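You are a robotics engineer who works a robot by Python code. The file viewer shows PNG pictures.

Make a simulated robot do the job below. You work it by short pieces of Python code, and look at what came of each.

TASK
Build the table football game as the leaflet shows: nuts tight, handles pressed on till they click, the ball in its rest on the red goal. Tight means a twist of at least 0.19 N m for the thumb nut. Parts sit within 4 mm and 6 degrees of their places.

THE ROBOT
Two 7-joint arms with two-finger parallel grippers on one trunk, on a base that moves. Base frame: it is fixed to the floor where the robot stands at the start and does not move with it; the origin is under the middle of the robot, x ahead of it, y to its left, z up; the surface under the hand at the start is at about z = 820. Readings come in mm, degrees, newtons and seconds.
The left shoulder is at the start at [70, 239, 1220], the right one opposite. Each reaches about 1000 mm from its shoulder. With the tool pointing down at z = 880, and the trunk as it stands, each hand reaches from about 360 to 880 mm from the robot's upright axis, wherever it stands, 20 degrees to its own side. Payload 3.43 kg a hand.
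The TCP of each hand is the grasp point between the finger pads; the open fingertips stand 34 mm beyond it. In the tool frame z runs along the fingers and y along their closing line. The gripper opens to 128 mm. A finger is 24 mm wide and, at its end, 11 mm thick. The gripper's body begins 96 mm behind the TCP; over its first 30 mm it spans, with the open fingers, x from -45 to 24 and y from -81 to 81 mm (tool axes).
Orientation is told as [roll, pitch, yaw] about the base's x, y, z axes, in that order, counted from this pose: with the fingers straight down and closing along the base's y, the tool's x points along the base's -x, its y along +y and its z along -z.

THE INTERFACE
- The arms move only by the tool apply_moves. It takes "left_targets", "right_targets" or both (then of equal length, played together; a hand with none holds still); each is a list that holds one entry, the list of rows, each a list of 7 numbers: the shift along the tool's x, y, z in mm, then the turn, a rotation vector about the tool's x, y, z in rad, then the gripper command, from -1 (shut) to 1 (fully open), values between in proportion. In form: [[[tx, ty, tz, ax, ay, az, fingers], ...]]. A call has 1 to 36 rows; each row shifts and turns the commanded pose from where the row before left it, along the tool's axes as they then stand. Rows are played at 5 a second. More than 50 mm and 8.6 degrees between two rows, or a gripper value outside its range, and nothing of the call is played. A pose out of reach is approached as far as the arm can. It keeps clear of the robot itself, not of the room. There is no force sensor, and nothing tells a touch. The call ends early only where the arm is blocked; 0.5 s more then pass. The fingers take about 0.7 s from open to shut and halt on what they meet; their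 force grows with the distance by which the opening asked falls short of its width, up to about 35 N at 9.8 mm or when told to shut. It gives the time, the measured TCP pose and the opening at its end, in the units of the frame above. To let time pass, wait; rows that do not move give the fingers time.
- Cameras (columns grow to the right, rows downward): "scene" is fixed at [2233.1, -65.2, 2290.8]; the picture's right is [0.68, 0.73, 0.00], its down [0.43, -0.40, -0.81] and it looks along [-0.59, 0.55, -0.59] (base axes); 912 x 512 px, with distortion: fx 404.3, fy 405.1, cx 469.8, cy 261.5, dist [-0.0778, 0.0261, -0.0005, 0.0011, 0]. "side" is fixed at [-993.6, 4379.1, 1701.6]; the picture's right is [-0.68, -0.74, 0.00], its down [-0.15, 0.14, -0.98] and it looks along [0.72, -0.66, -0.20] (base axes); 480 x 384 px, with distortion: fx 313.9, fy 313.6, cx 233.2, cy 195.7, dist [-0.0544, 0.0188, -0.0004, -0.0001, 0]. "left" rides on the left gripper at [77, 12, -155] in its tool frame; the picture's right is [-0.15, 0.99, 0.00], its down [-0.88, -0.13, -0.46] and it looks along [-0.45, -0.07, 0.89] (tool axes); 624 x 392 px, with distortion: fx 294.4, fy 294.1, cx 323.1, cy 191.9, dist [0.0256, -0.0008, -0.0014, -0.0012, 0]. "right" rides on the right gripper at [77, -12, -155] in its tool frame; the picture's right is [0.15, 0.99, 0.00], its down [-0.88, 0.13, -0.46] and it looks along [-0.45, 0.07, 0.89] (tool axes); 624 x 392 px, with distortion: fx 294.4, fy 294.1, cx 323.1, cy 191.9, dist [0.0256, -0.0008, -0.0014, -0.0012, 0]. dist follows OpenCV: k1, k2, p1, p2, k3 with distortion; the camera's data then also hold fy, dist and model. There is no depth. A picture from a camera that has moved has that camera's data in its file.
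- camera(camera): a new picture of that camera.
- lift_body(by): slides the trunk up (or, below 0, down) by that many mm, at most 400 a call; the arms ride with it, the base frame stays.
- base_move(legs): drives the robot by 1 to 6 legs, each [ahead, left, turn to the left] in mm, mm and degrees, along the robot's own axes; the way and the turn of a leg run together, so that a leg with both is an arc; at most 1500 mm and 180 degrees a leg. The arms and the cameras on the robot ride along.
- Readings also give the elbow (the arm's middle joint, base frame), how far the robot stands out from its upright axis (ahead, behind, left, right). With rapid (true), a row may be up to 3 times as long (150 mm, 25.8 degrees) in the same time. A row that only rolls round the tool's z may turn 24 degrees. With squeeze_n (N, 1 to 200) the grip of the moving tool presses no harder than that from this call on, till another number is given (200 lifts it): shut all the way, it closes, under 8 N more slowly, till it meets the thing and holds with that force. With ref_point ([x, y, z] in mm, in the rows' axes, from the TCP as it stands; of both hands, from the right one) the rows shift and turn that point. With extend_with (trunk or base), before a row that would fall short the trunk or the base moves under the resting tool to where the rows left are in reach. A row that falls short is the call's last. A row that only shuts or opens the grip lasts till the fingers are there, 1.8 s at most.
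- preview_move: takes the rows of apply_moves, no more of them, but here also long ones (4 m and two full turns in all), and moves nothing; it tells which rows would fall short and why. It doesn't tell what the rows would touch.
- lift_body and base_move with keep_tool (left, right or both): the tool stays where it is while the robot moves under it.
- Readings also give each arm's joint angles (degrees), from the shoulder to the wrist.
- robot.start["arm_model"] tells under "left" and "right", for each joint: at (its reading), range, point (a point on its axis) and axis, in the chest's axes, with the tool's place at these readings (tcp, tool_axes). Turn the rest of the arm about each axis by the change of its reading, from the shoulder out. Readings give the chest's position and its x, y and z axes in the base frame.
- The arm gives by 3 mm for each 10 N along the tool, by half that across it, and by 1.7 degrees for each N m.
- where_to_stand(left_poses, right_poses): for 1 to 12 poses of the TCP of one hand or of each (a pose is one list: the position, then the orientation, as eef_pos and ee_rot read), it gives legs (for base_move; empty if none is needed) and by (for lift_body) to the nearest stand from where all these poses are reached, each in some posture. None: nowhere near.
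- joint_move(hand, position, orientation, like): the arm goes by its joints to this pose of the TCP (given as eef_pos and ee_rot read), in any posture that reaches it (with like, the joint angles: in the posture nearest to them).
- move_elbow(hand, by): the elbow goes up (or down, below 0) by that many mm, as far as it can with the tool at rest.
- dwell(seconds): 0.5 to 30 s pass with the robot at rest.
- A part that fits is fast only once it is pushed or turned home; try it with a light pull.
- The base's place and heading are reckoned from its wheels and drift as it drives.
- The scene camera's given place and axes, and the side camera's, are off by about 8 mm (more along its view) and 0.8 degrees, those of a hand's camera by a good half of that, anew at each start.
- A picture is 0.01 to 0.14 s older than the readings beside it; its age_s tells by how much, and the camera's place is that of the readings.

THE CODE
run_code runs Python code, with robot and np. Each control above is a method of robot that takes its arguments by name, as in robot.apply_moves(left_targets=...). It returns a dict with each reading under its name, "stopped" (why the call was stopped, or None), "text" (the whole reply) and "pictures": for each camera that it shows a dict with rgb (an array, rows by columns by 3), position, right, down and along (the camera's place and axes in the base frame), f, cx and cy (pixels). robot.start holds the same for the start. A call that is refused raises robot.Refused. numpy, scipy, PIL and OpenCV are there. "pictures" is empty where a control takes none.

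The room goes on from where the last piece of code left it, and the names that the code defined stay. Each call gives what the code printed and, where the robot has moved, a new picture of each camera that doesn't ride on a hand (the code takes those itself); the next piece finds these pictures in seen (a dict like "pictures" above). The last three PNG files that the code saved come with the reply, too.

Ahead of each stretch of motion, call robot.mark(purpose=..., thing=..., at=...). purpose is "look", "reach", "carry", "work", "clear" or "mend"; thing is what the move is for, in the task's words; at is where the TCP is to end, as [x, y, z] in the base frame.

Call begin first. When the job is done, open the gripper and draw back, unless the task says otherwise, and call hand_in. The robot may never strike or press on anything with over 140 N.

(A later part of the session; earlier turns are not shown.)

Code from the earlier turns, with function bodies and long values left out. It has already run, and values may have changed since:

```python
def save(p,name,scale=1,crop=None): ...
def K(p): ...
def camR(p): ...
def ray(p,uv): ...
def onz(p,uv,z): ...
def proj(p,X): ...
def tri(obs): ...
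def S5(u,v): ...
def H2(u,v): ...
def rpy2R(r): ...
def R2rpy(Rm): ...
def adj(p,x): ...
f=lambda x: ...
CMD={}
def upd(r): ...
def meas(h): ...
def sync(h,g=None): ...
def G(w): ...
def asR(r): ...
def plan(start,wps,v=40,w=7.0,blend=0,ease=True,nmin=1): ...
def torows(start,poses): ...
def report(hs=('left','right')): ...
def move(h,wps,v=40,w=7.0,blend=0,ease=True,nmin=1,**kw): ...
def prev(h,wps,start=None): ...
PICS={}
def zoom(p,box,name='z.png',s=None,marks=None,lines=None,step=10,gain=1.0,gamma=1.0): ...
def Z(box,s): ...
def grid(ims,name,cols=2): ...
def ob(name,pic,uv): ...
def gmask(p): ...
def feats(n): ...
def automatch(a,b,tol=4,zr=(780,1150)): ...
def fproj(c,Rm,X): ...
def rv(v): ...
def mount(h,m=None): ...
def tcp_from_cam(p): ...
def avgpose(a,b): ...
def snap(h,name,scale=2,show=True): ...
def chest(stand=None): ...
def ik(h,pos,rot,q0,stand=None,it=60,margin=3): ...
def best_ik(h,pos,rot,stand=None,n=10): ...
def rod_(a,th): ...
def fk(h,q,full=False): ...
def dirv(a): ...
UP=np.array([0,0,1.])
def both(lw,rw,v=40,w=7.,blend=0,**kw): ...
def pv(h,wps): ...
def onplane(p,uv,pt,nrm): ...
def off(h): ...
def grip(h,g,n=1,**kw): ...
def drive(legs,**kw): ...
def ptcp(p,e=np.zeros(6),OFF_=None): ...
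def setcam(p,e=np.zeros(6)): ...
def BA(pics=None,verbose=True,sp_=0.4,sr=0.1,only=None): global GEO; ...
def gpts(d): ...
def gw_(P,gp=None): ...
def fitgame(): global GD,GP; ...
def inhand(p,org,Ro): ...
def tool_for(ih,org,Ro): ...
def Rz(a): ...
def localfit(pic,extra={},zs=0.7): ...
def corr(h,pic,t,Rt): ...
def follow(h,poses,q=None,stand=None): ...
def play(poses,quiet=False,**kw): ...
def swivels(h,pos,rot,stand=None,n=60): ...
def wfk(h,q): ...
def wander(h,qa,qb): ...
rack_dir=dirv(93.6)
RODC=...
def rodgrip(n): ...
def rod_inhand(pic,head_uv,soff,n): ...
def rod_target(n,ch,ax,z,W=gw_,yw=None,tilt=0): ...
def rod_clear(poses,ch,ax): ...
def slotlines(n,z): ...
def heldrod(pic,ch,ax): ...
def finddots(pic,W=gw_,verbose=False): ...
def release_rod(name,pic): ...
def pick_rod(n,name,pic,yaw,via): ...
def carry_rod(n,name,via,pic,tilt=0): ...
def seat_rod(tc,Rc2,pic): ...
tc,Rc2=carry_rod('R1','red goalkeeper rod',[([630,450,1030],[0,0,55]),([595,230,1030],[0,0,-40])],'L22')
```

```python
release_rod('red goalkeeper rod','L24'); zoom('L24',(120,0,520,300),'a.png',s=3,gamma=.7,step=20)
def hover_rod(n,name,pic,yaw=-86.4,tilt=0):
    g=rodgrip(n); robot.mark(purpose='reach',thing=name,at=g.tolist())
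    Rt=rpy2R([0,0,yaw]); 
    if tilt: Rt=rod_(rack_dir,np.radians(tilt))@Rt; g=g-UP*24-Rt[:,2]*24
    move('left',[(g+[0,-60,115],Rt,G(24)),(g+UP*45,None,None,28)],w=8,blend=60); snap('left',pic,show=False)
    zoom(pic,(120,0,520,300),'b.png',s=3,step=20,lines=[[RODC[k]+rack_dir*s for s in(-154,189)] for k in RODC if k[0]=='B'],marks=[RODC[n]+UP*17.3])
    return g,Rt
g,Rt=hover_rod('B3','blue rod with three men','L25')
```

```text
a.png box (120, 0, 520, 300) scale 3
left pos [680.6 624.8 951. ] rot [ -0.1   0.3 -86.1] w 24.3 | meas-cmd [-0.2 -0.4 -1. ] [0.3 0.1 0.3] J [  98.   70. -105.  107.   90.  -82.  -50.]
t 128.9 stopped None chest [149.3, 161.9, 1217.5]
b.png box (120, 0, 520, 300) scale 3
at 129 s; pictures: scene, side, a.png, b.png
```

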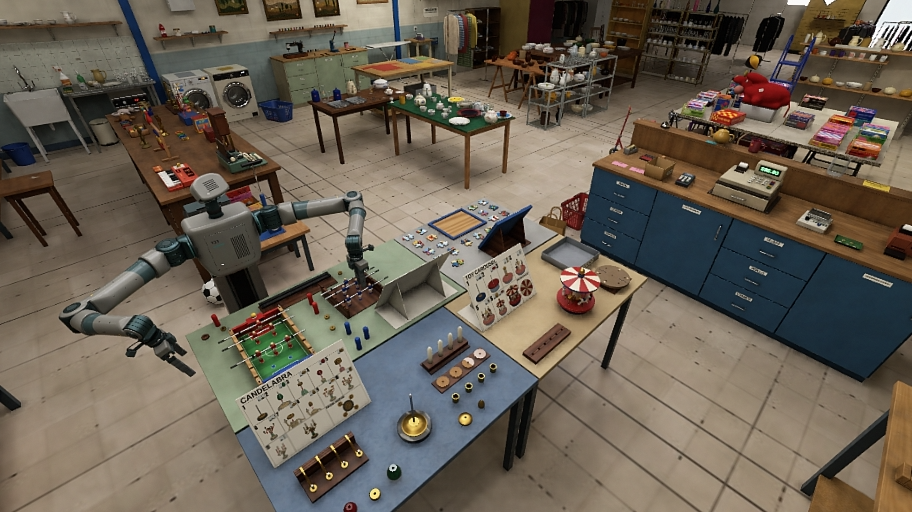

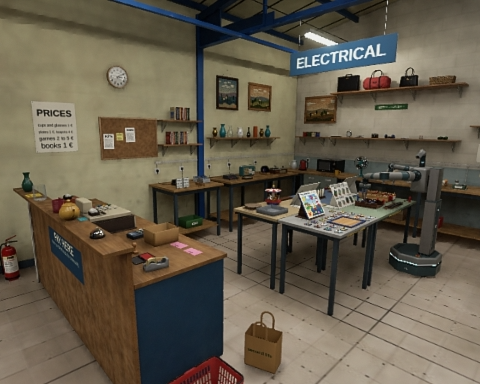

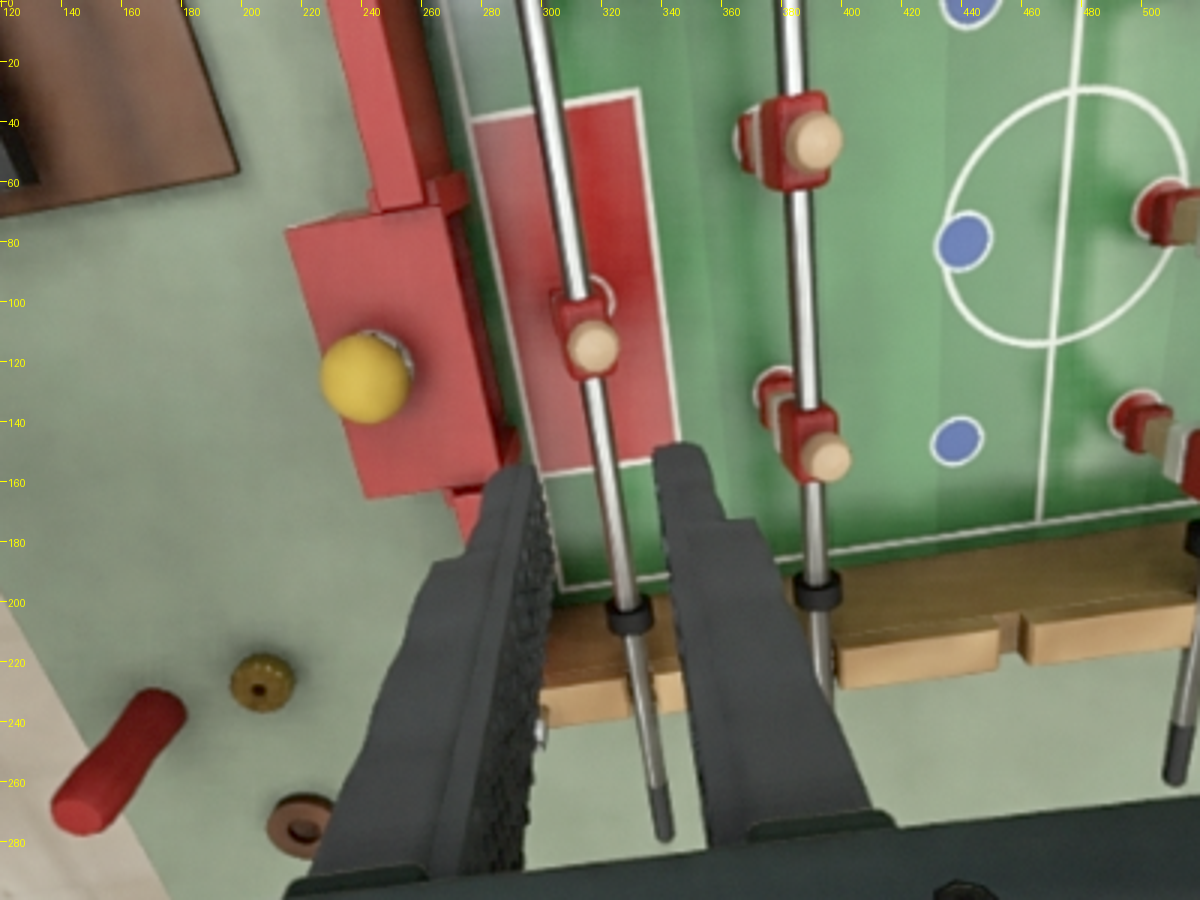

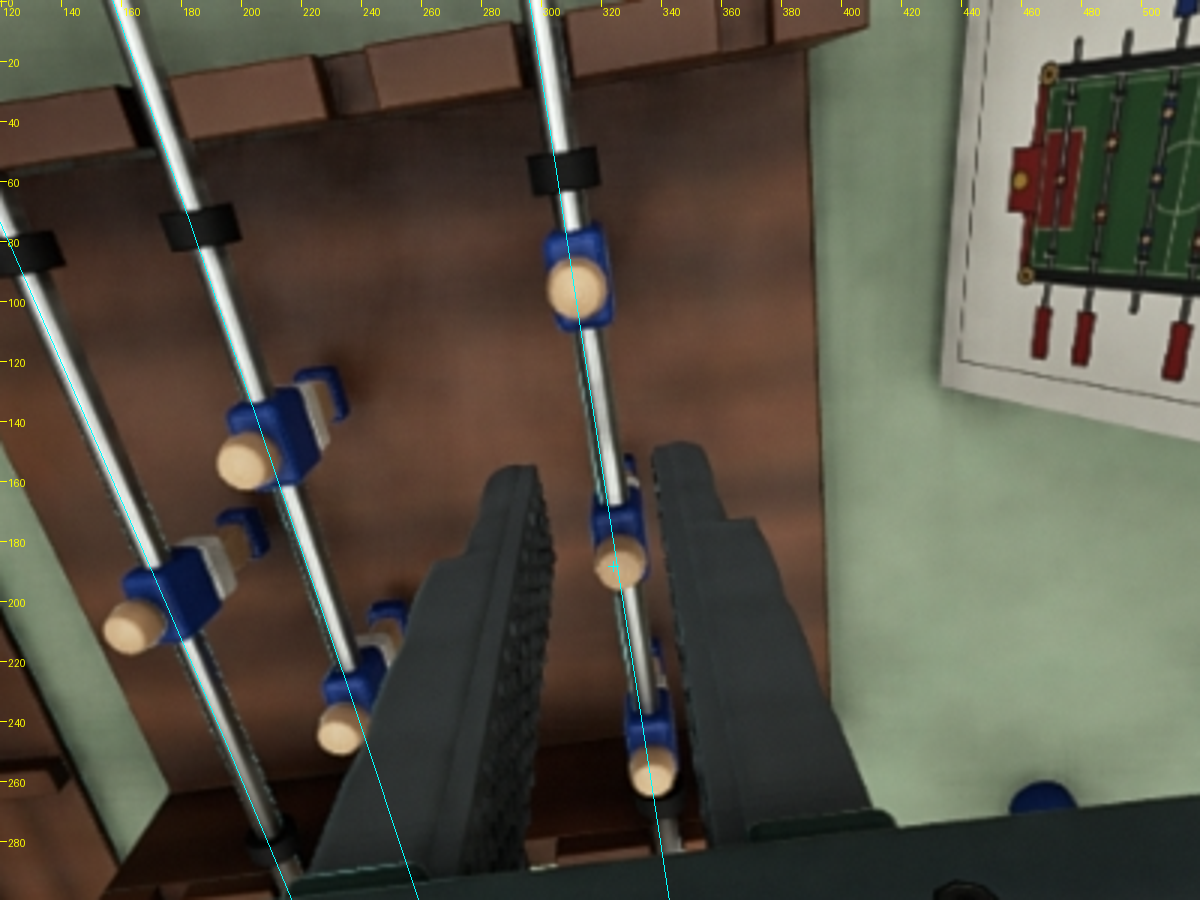

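```python
def down_rod(g,Rt,pic,pic2,dx=1.6):
    tc,Rc2=corr('left',pic,g+[dx,0,0],Rt); move('left',[(tc,Rc2)],v=18); grip('left',-1); snap('left',pic2,show=False); zoom(pic2,(220,0,420,260),'b.png',s=3,step=20)
down_rod(g,Rt,'L25','L26')
```

```text
left pos [679.9 625.9 907. ] rot [  0.1  -0.3 -86.6] w 24.3 | meas-cmd [-1.6 -0.5 -0.6] [-0.   0.   0.1] J [  93.   70. -106.  106.   88.  -77.  -51.]
t 130.1 stopped None chest [149.4, 162.0, 1217.5]
left pos [680.1 625.6 907.1] rot [  0.   -0.3 -86.6] w 6.9 | meas-cmd [-1.4 -0.8 -0.5] [-0.   0.1  0.1] J [  93.   70. -106.  106.   88.  -77.  -51.]
t 130.7 stopped None chest [149.4, 162.0, 1217.5]
b.png box (220, 0, 420, 260) scale 3
at 131 s; pictures: scene, side, b.png
```

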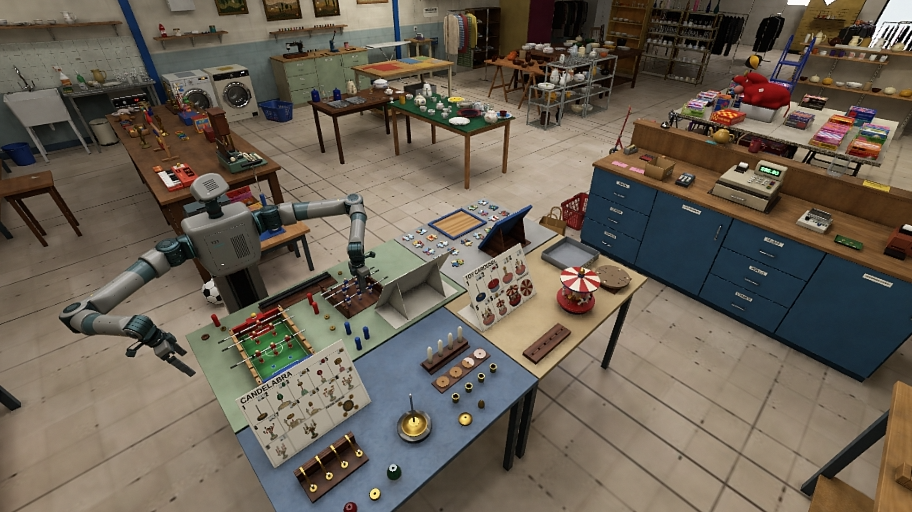

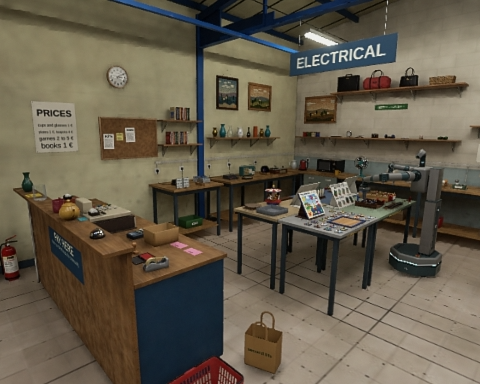

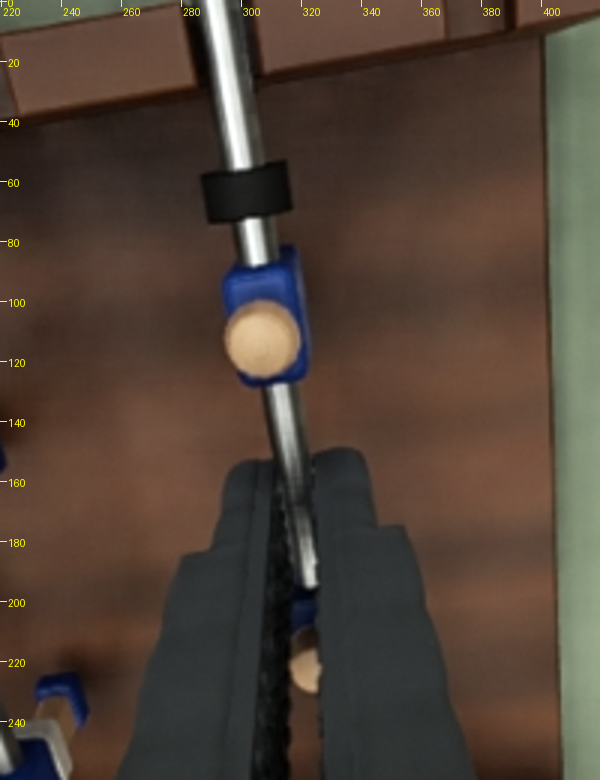

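```python
ch,ax=rod_inhand('L26',Z((220,0),3)(263,340),68,'B3')
tc,Rc2=carry_rod('B3','blue rod with three men',[],'L27')
```

```text
B3 centre in hand [-25.9   0.   24.4] axis [1.0, 0.0, -0.0047]
clear: leaflet 133, min x 672, right hand 171
left pos [701.9 135.5 940.6] rot [  0.2  -0.2 -89.8] w 6.9 | meas-cmd [ 0.6 -0.9 -2.1] [ 0.1 -0.2  0.3] J [  94.   13. -101.   99.   92.  -79.   -4.]
t 135.9 stopped None chest [151.0, 159.0, 1218.7]
L27 game offset [1.25, -0.98, -1.38, -0.08] res px [-0.1 -0.  -0.   0.1 -0.   0.  -0.1  0.2  0.3 -0.2]
correction [ -1.4   0.1 -17.5] [-0.1  0.2 -0.4]
None box (170, 0, 470, 300) scale 2
None box (170, 180, 420, 310) scale 4
at 136 s; pictures: scene, side, a.png
```

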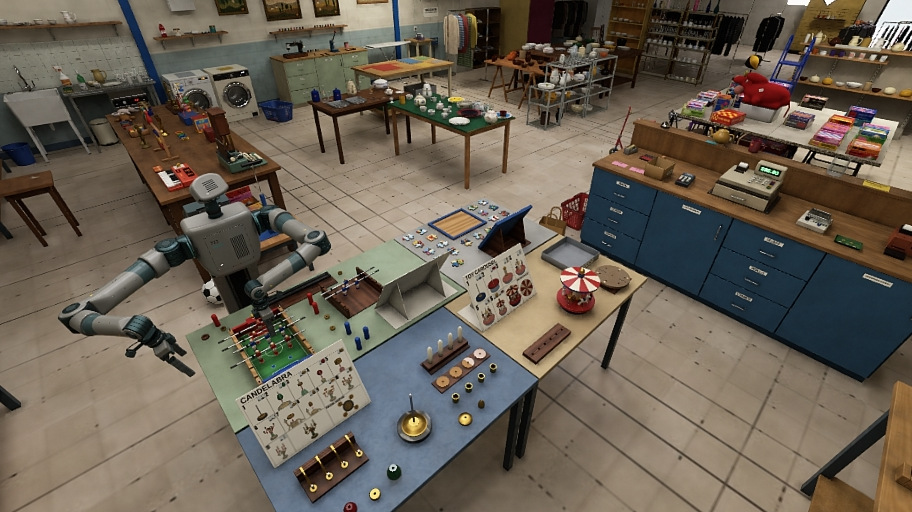

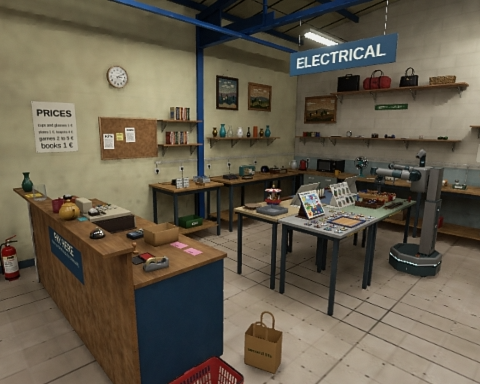

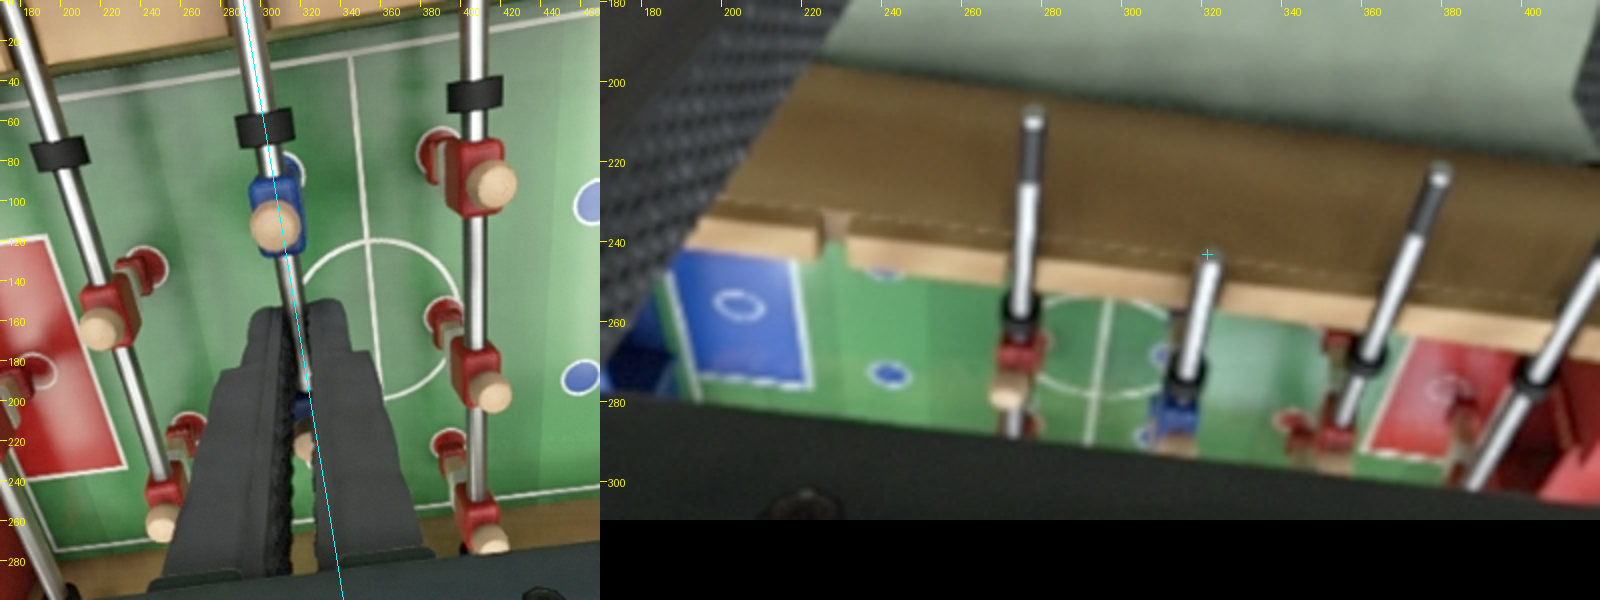

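```python
seat_rod(tc+UP*0.5,Rc2,'L28'); zoom('L28',(170,0,470,200),'a.png',s=3,gamma=.7,step=20)
```

```text
left pos [700.5 136.5 924.2] rot [  0.   -0.5 -90.2] w 6.9 | meas-cmd [ 0.6 -0.1 -0.5] [-0.1 -0.2  0.4] J [  93.   13. -102.   99.   90.  -78.   -4.]
t 137.3 stopped None chest [151.4, 159.0, 1218.7]
rod ends [701.8 -44.5 901.  702.6 298.5 899.8]
b.png box (170, 180, 420, 310) scale 5
a.png box (170, 0, 470, 200) scale 3
at 137 s; pictures: scene, side, b.png, a.png
```

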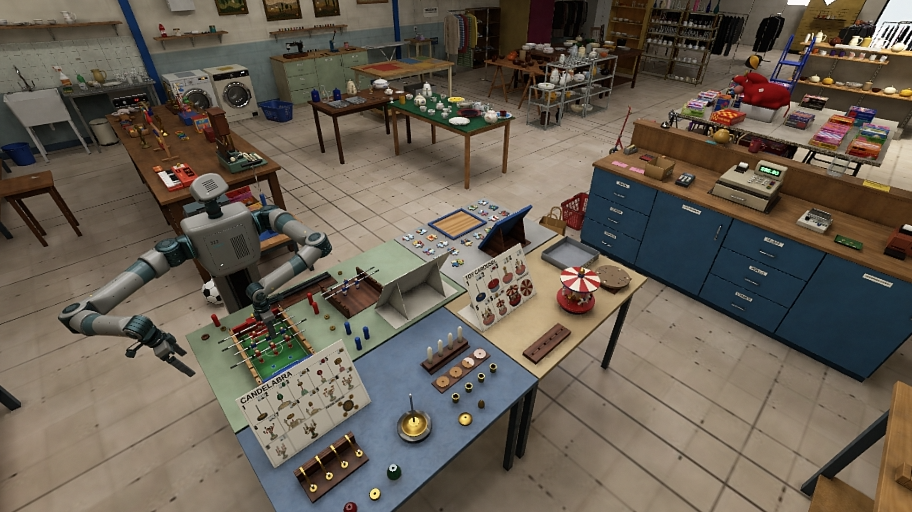

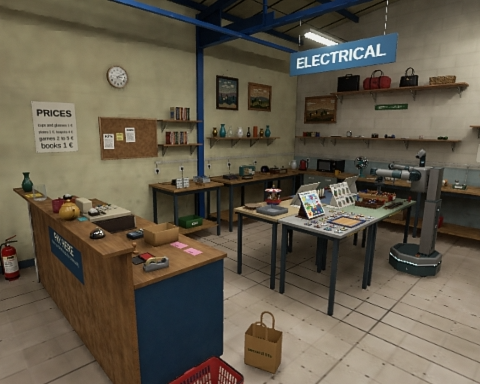

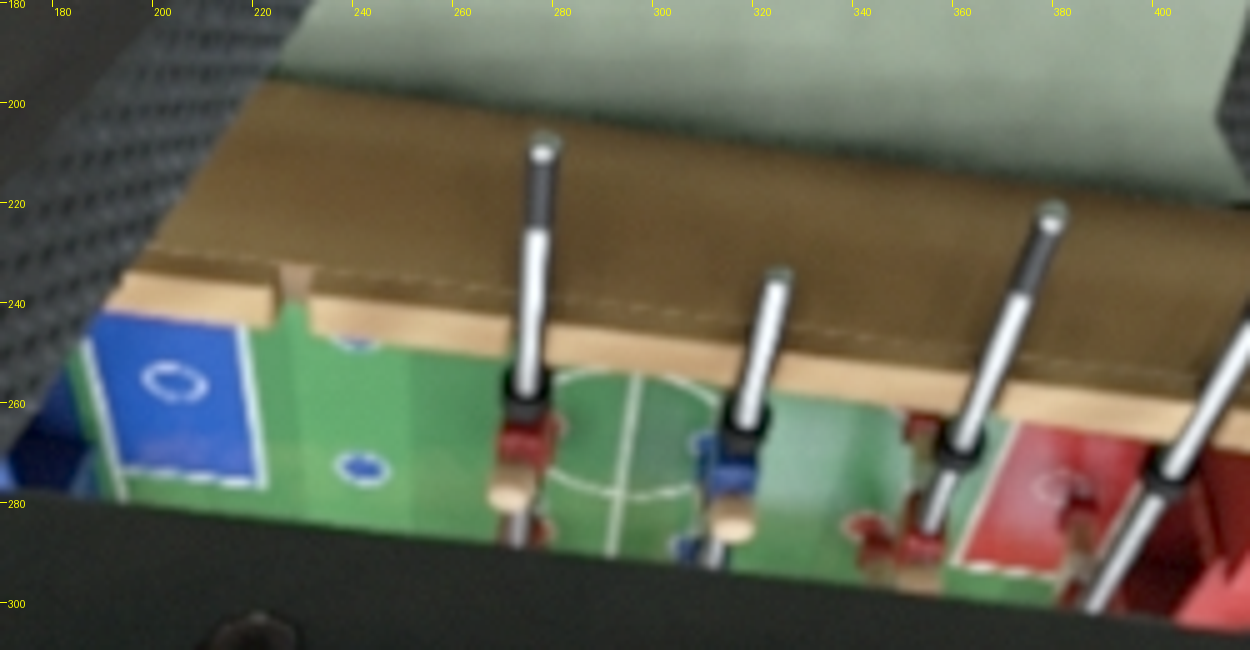

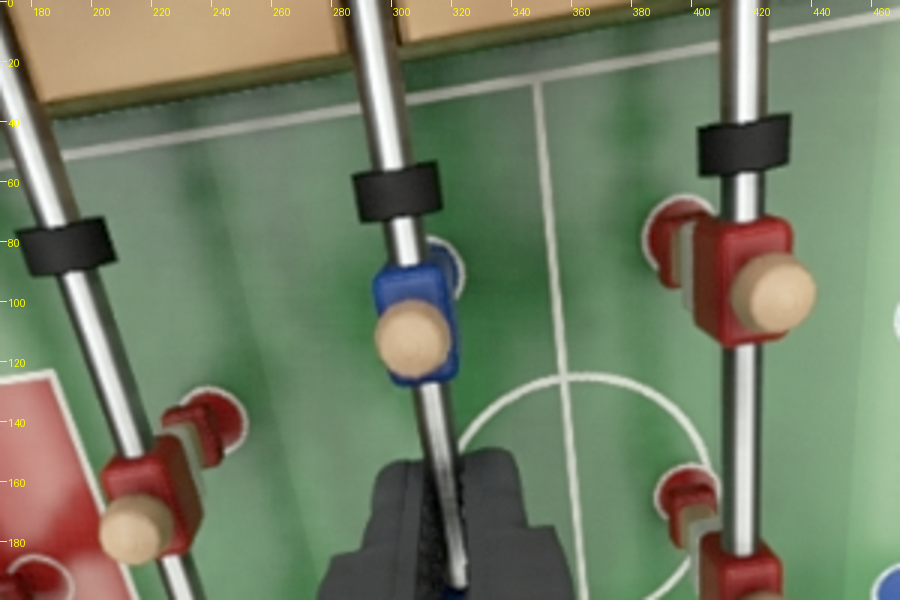

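```python
release_rod('blue rod with three men','L29')
g,Rt=hover_rod('B2','blue rod with two men','L30')
down_rod(g,Rt,'L30','L31',dx=2.6)
```

```text
left pos [596.9 606.2 951.7] rot [  0.    0.2 -86.5] w 23.9 | meas-cmd [-0.5 -1.8 -0.3] [ 0.2  0.  -0.1] J [  96.   79. -102.  123.   88.  -84.  -43.]
t 143.6 stopped None chest [149.3, 160.4, 1221.3]
b.png box (120, 0, 520, 300) scale 3
left pos [598.1 611.6 906.1] rot [  0.   -0.1 -85.9] w 23.9 | meas-cmd [-1.   1.9 -0.9] [0.1 0.1 0.5] J [  91.   78. -104.  121.   83.  -78.  -42.]
t 144.7 stopped None chest [149.3, 160.6, 1221.3]
left pos [598.1 611.3 906.1] rot [  0.   -0.3 -86.1] w 7.0 | meas-cmd [-1.   1.6 -0.9] [-0.1  0.   0.3] J [  91.   78. -104.  121.   83.  -78.  -43.]
t 145.2 stopped None chest [149.3, 160.6, 1221.3]
b.png box (220, 0, 420, 260) scale 3
at 145 s; pictures: scene, side, b.png
```

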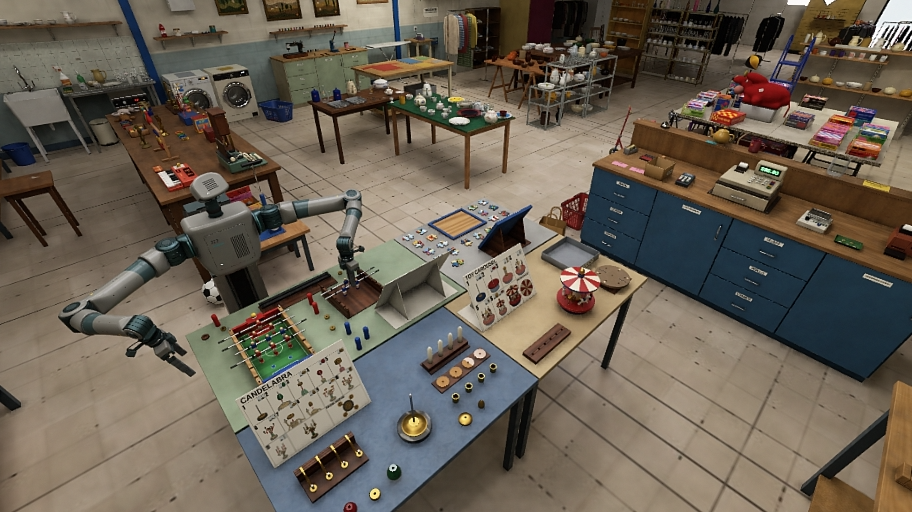

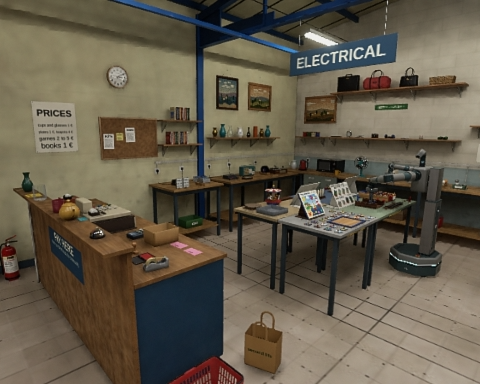

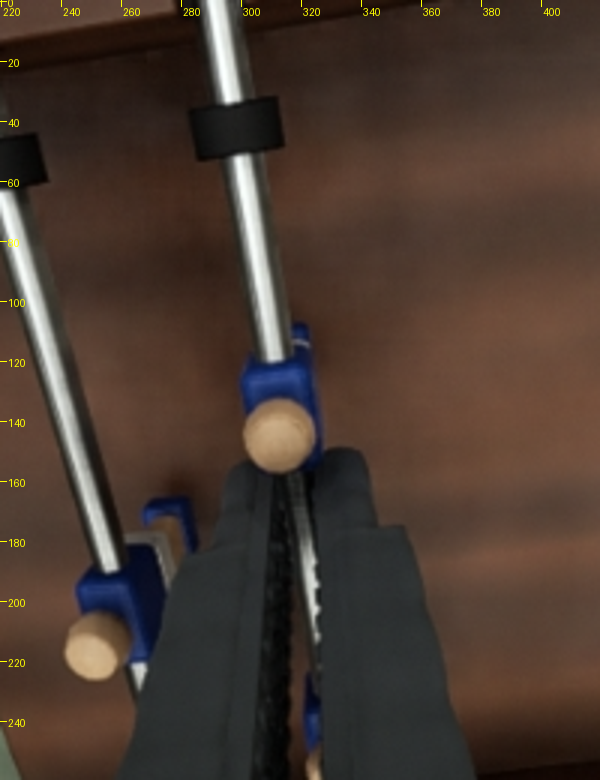

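```python
def lean(pic,uv):
    P=PICS[pic]; t0,Rt0=P['T']; hd=Rt0.T@(onz(P,uv,900.3)-t0); a=np.degrees(np.arcsin((hd[1]-0.3)/17.3)); print('lean toward tool +y',a); return a
lean('L13',H2(630,288)); lean('L17',H2(612,177)); lean('L21',Z((170,0),3)(447,434)); lean('L26',Z((220,0),3)(263,340))
uv=Z((220,0),3)(279,436); ch,ax=rod_inhand('L31',uv,40,'B2'); tl=float(np.clip(-lean('L31',uv),-6,6))
tc,Rc2=carry_rod('B2','blue rod with two men',[],'L32',tilt=tl)
```

```text
lean toward tool +y 1.4015827962356986
lean toward tool +y 2.2127969272429246
lean toward tool +y 8.221987372638582
lean toward tool +y -2.4957549705855753
B2 centre in hand [-15.1   0.   23.3] axis [1.0, 0.0, -0.0044]
lean toward tool +y -2.54355071283155
clear: leaflet 170, min x 588, right hand 199
left pos [825.4 123.7 941.8] rot [ -2.5  -0.2 -90. ] w 6.9 | meas-cmd [-1.  -1.7  0.2] [ 0.1 -0.   0.1] J [ 92.   5. -99.  68.  97. -83. -28.]
t 150.7 stopped None chest [150.2, 158.7, 1219.6]
L32 game offset [1.75, -0.81, -0.3, -0.02] res px [-0.1 -0.   0.1  0. ]
correction [  1.9   1.4 -18.5] [-0.1  0.1 -0.2]
None box (170, 0, 470, 300) scale 2
None box (170, 180, 420, 310) scale 4
at 151 s; pictures: scene, side, a.png
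```

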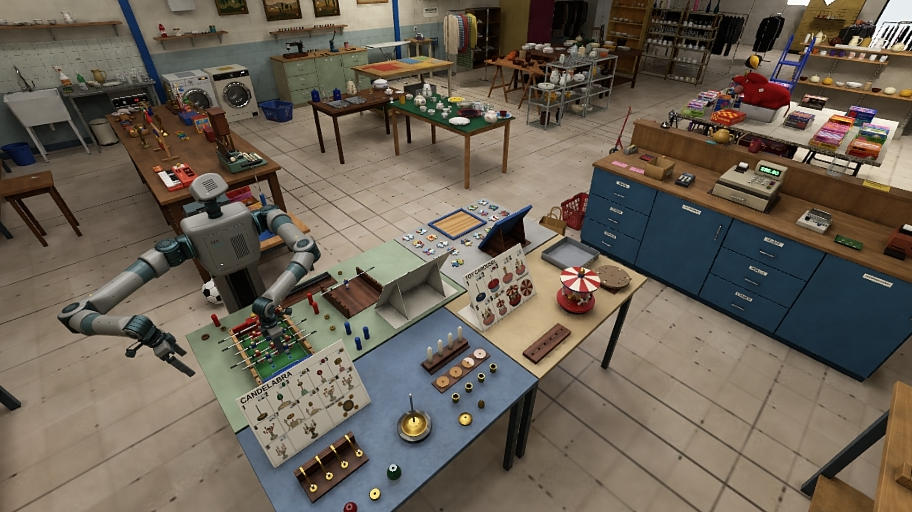

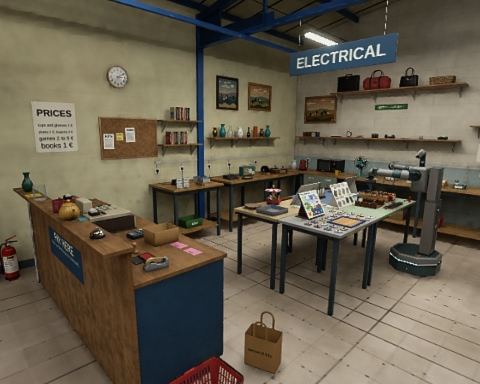

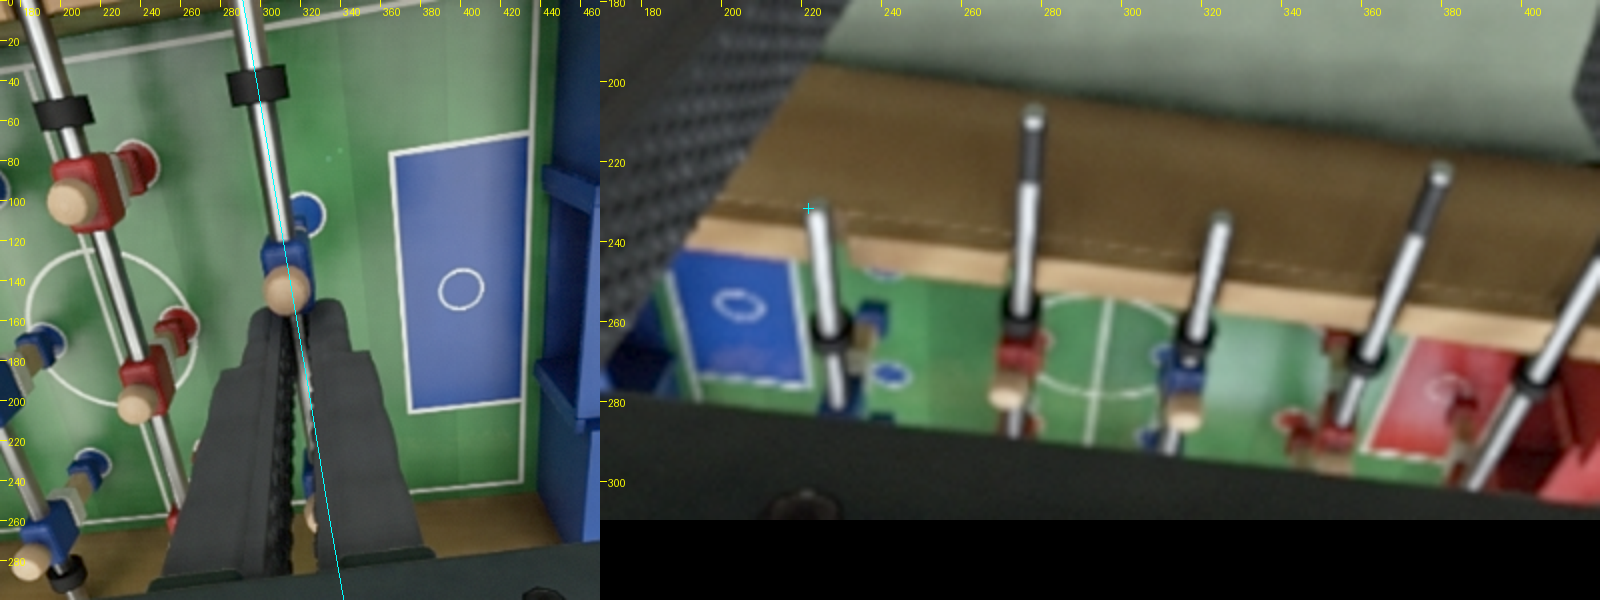

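```python
seat_rod(tc,Rz(0.2)@Rc2,'L33'); zoom('L33',(170,0,470,200),'a.png',s=3,gamma=.7,step=20)
```

```text
left pos [827.9 125.2 925.2] rot [ -2.7  -0.1 -90.1] w 6.9 | meas-cmd [-0.4 -1.6  3.1] [0.2 0.  0. ] J [  91.    5. -101.   66.   98.  -82.  -29.]
t 152.5 stopped None chest [149.7, 158.3, 1213.3]
rod ends [827.  -44.4 902.1 827.6 298.6 903. ]
b.png box (170, 180, 420, 310) scale 5
a.png box (170, 0, 470, 200) scale 3
at 152 s; pictures: scene, side, b.png, a.png
```

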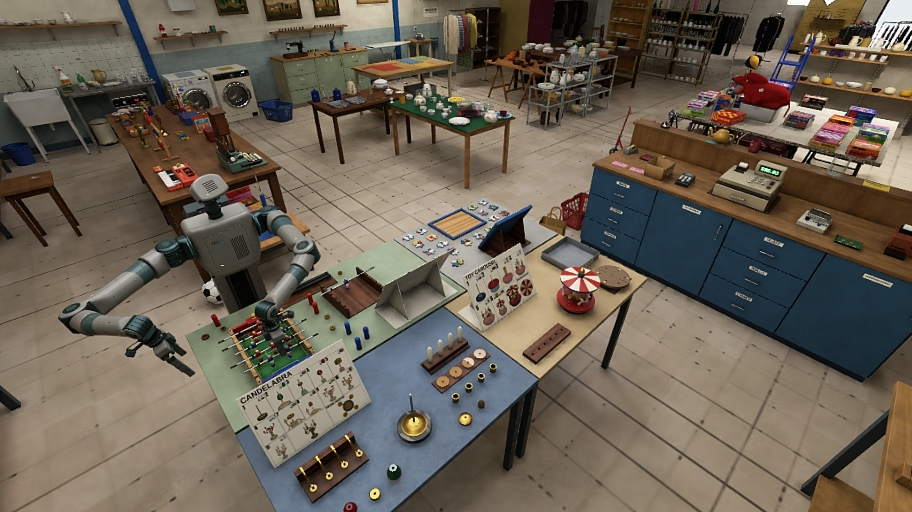

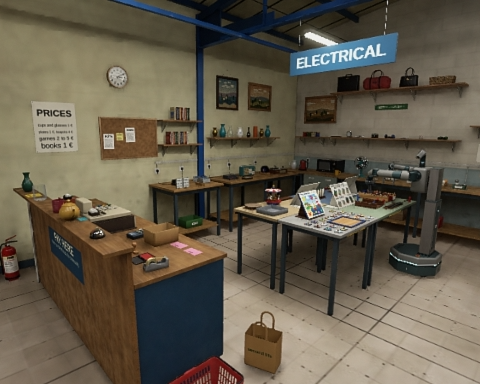

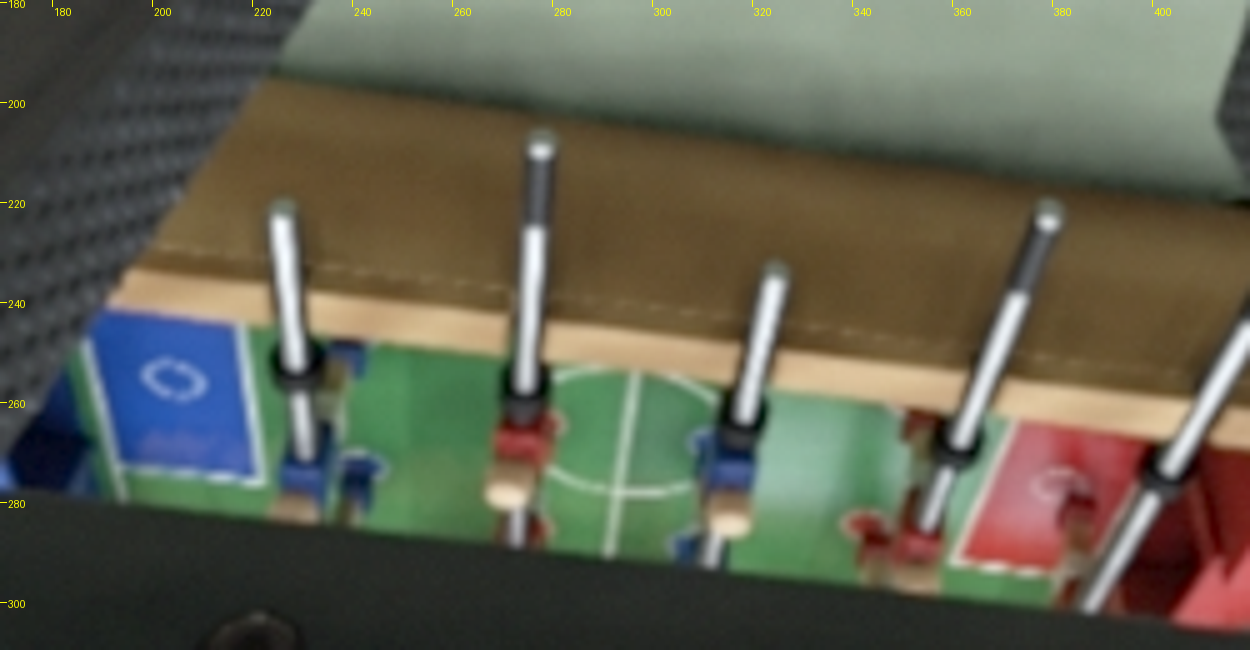

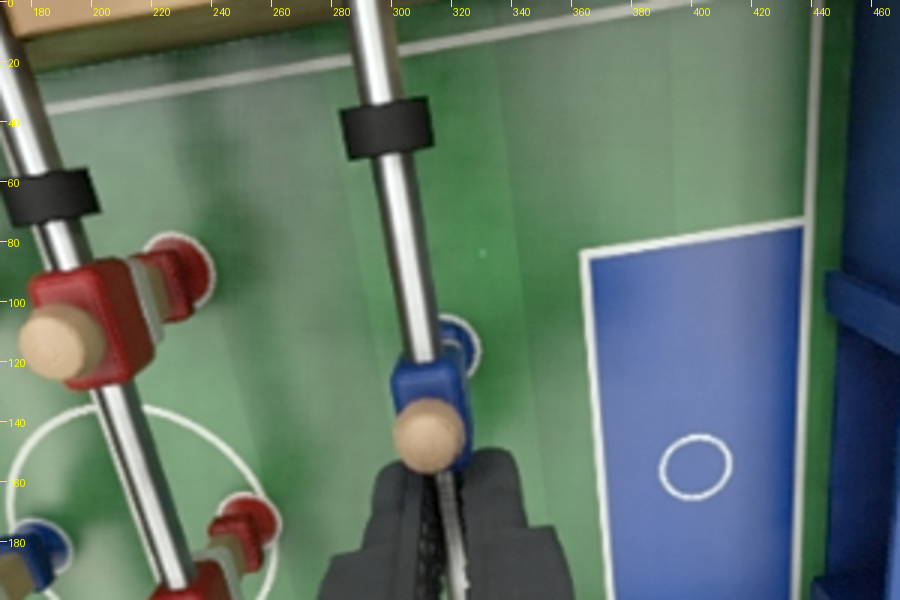

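```python
release_rod('blue rod with two men','L34'); zoom('L34',(120,0,520,300),'a.png',s=3,gamma=.7,step=20)
g,Rt=hover_rod('B1','blue goalkeeper rod','L35')
tc,Rc2=corr('left','L35',g+[2.6,0,0],Rt); tc[1]=g[1]
move('left',[(tc,Rt)],v=18); grip('left',-1); snap('left','L36',show=False); zoom('L36',(220,0,420,260),'b.png',s=3,step=20)
```

```text
a.png box (120, 0, 520, 300) scale 3
left pos [553.8 613.7 951.3] rot [ -0.3   0.1 -86.5] w 24.4 | meas-cmd [-1.  -2.6 -0.7] [ 0.1  0.3 -0.1] J [  96.   84. -102.  129.   86.  -85.  -42.]
t 159.1 stopped None chest [148.8, 160.9, 1219.7]
b.png box (120, 0, 520, 300) scale 3
left pos [557.1 615.2 907.6] rot [ -0.3   0.1 -86.5] w 24.4 | meas-cmd [-0.2 -1.1  0. ] [ 0.1  0.3 -0.1] J [  90.   83. -104.  127.   82.  -79.  -42.]
t 160.3 stopped None chest [148.8, 160.9, 1219.7]
left pos [555.6 613.9 906. ] rot [  0.   -0.2 -86.5] w 13.1 | meas-cmd [-1.7 -2.4 -1.6] [-0.2 -0.  -0.1] J [  90.   84. -104.  127.   82.  -79.  -42.]
t 160.9 stopped None chest [148.7, 161.0, 1219.7]
b.png box (220, 0, 420, 260) scale 3
at 161 s; pictures: scene, side, a.png, b.png
```

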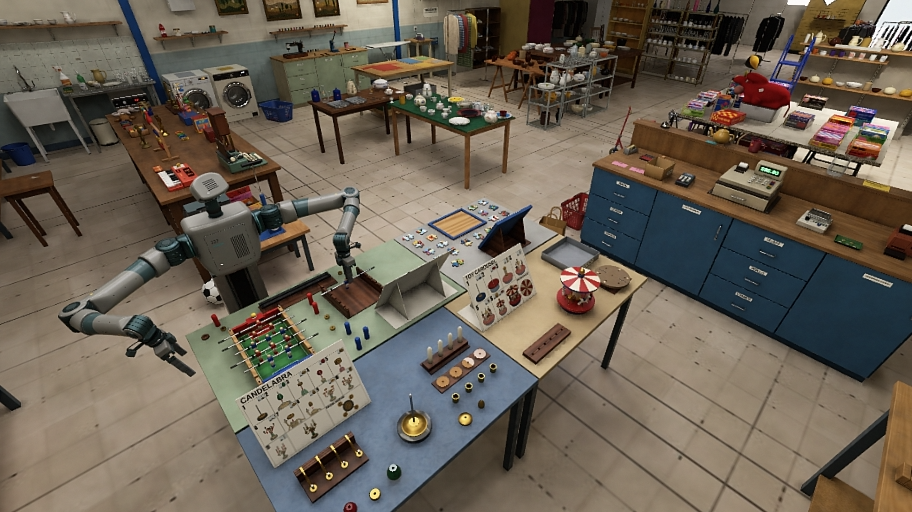

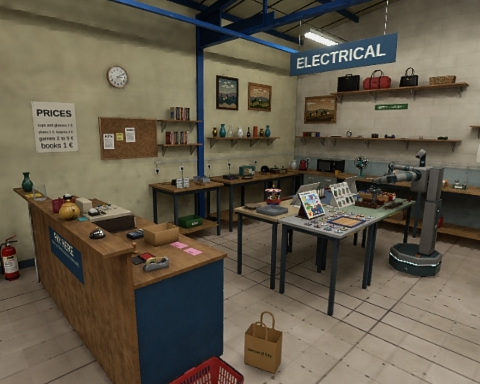

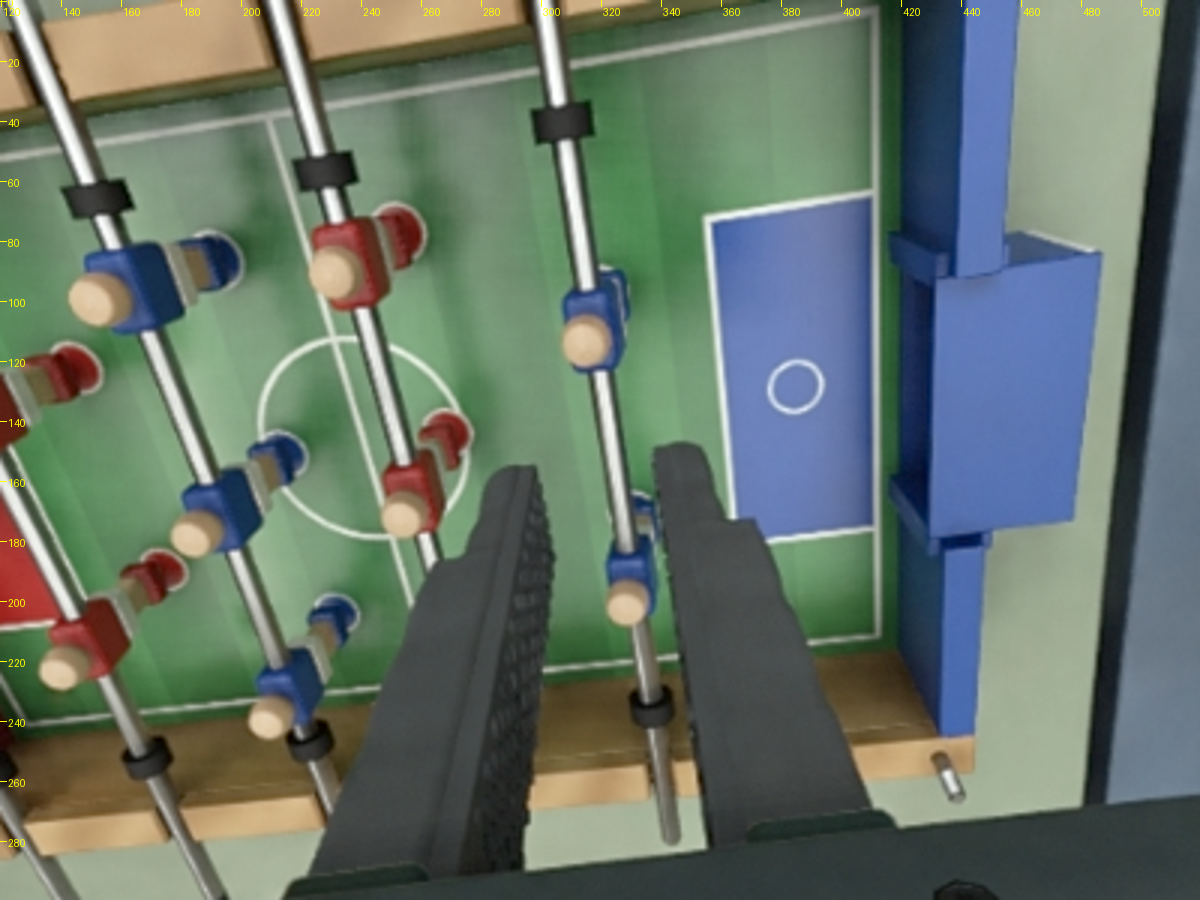

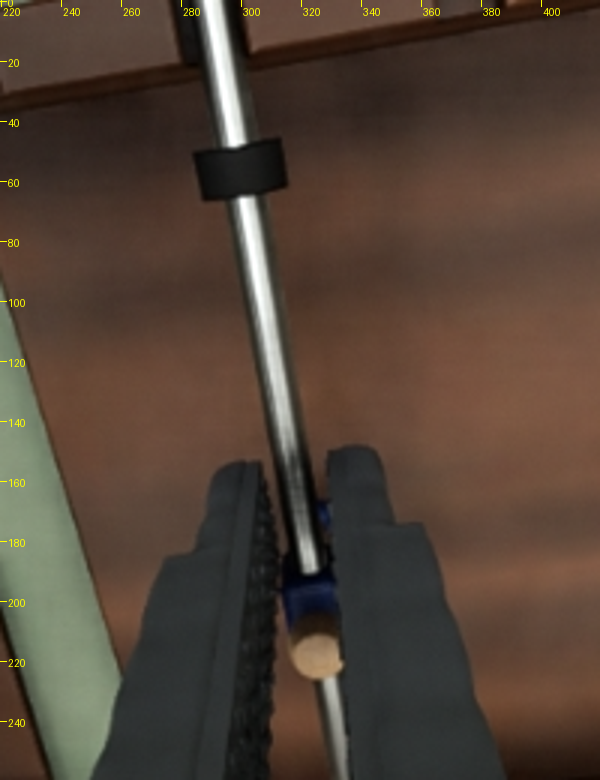

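```python
t=CMD['left'][0]+rack_dir*7.5+[0.5,0,0]
robot.mark(purpose='mend',thing='blue goalkeeper rod',at=t.tolist())
move('left',[(None,None,G(22)),(t,None,None,5)],ease=False); grip('left',-1); snap('left','L37',show=False); zoom('L37',(220,0,420,260),'b.png',s=3,step=20)
```

```text
left pos [556.2 621.8 905.6] rot [ -0.1  -0.2 -86.5] w 21.9 | meas-cmd [-1.2 -1.9 -2. ] [-0.2  0.1 -0.1] J [  90.   84. -104.  126.   82.  -79.  -44.]
t 162.3 stopped None chest [148.8, 161.0, 1219.7]
left pos [555.8 622.1 905.8] rot [ -0.1  -0.1 -86.5] w 6.8 | meas-cmd [-1.6 -1.6 -1.8] [-0.1  0.1 -0.1] J [  90.   84. -104.  126.   82.  -79.  -44.]
t 162.8 stopped None chest [148.8, 160.9, 1219.7]
b.png box (220, 0, 420, 260) scale 3
at 163 s; pictures: scene, side, b.png
```

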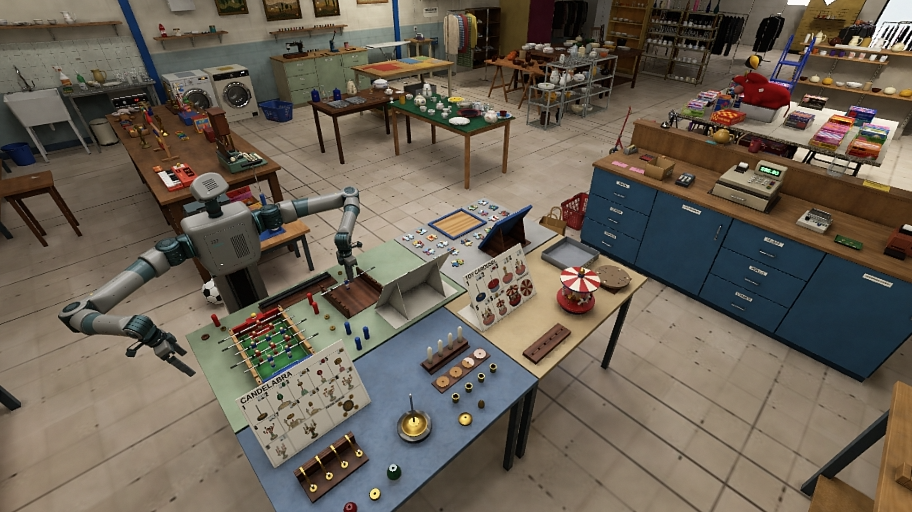

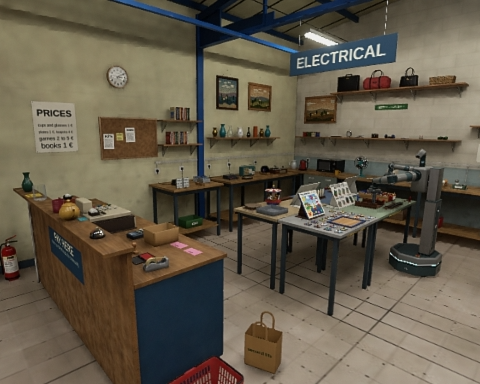

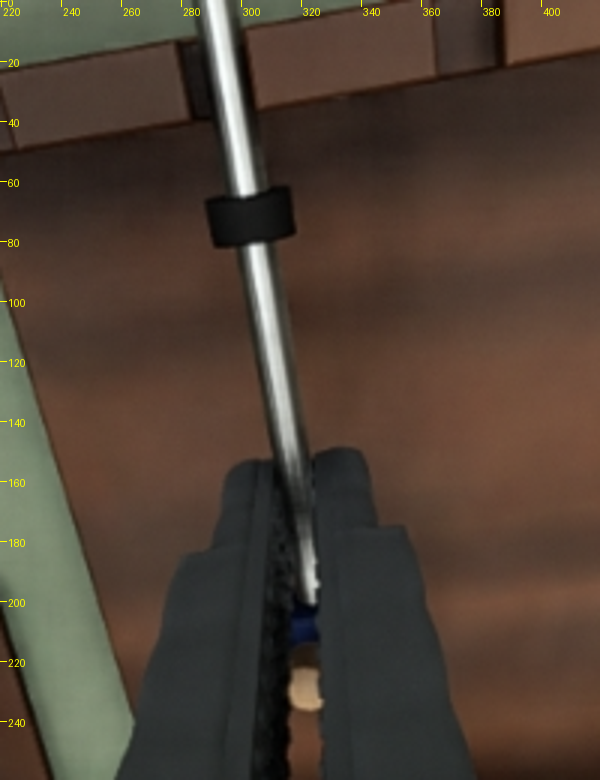

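```python
uv=Z((220,0),3)(313,686); ch,ax=rod_inhand('L37',uv,0,'B1')
P=PICS['L37']; print('collar',P['T'][1].T@(onz(P,Z((220,0),3)(251,217),883)-P['T'][0]))
tc,Rc2=carry_rod('B1','blue goalkeeper rod',[([640,420,1025],None)],'L38')
```

```text
B1 centre in hand [-31.1   0.   23.9] axis [1.0, 0.0, -0.0019]
collar [60.5 -0.1 23.7]
clear: leaflet 188, min x 547, right hand 238
left pos [887.4 137.4 944.2] rot [  0.   -0.1 -89.9] w 6.8 | meas-cmd [ 0.  -3.8  2. ] [ 0.  -0.   0.2] J [ 90.   2. -98.  53.  95. -83. -39.]
t 168.0 stopped None chest [150.8, 158.9, 1219.3]
L38 game offset [0.84, -1.8, 0.04, -0.02] res px [ 0.1  0.1 -0.1 -0.1]
correction [ -0.4   1.6 -19.5] [-0.   0.  -0.3]
None box (170, 0, 470, 300) scale 2
None box (170, 180, 420, 310) scale 4
at 168 s; pictures: scene, side, a.png
```

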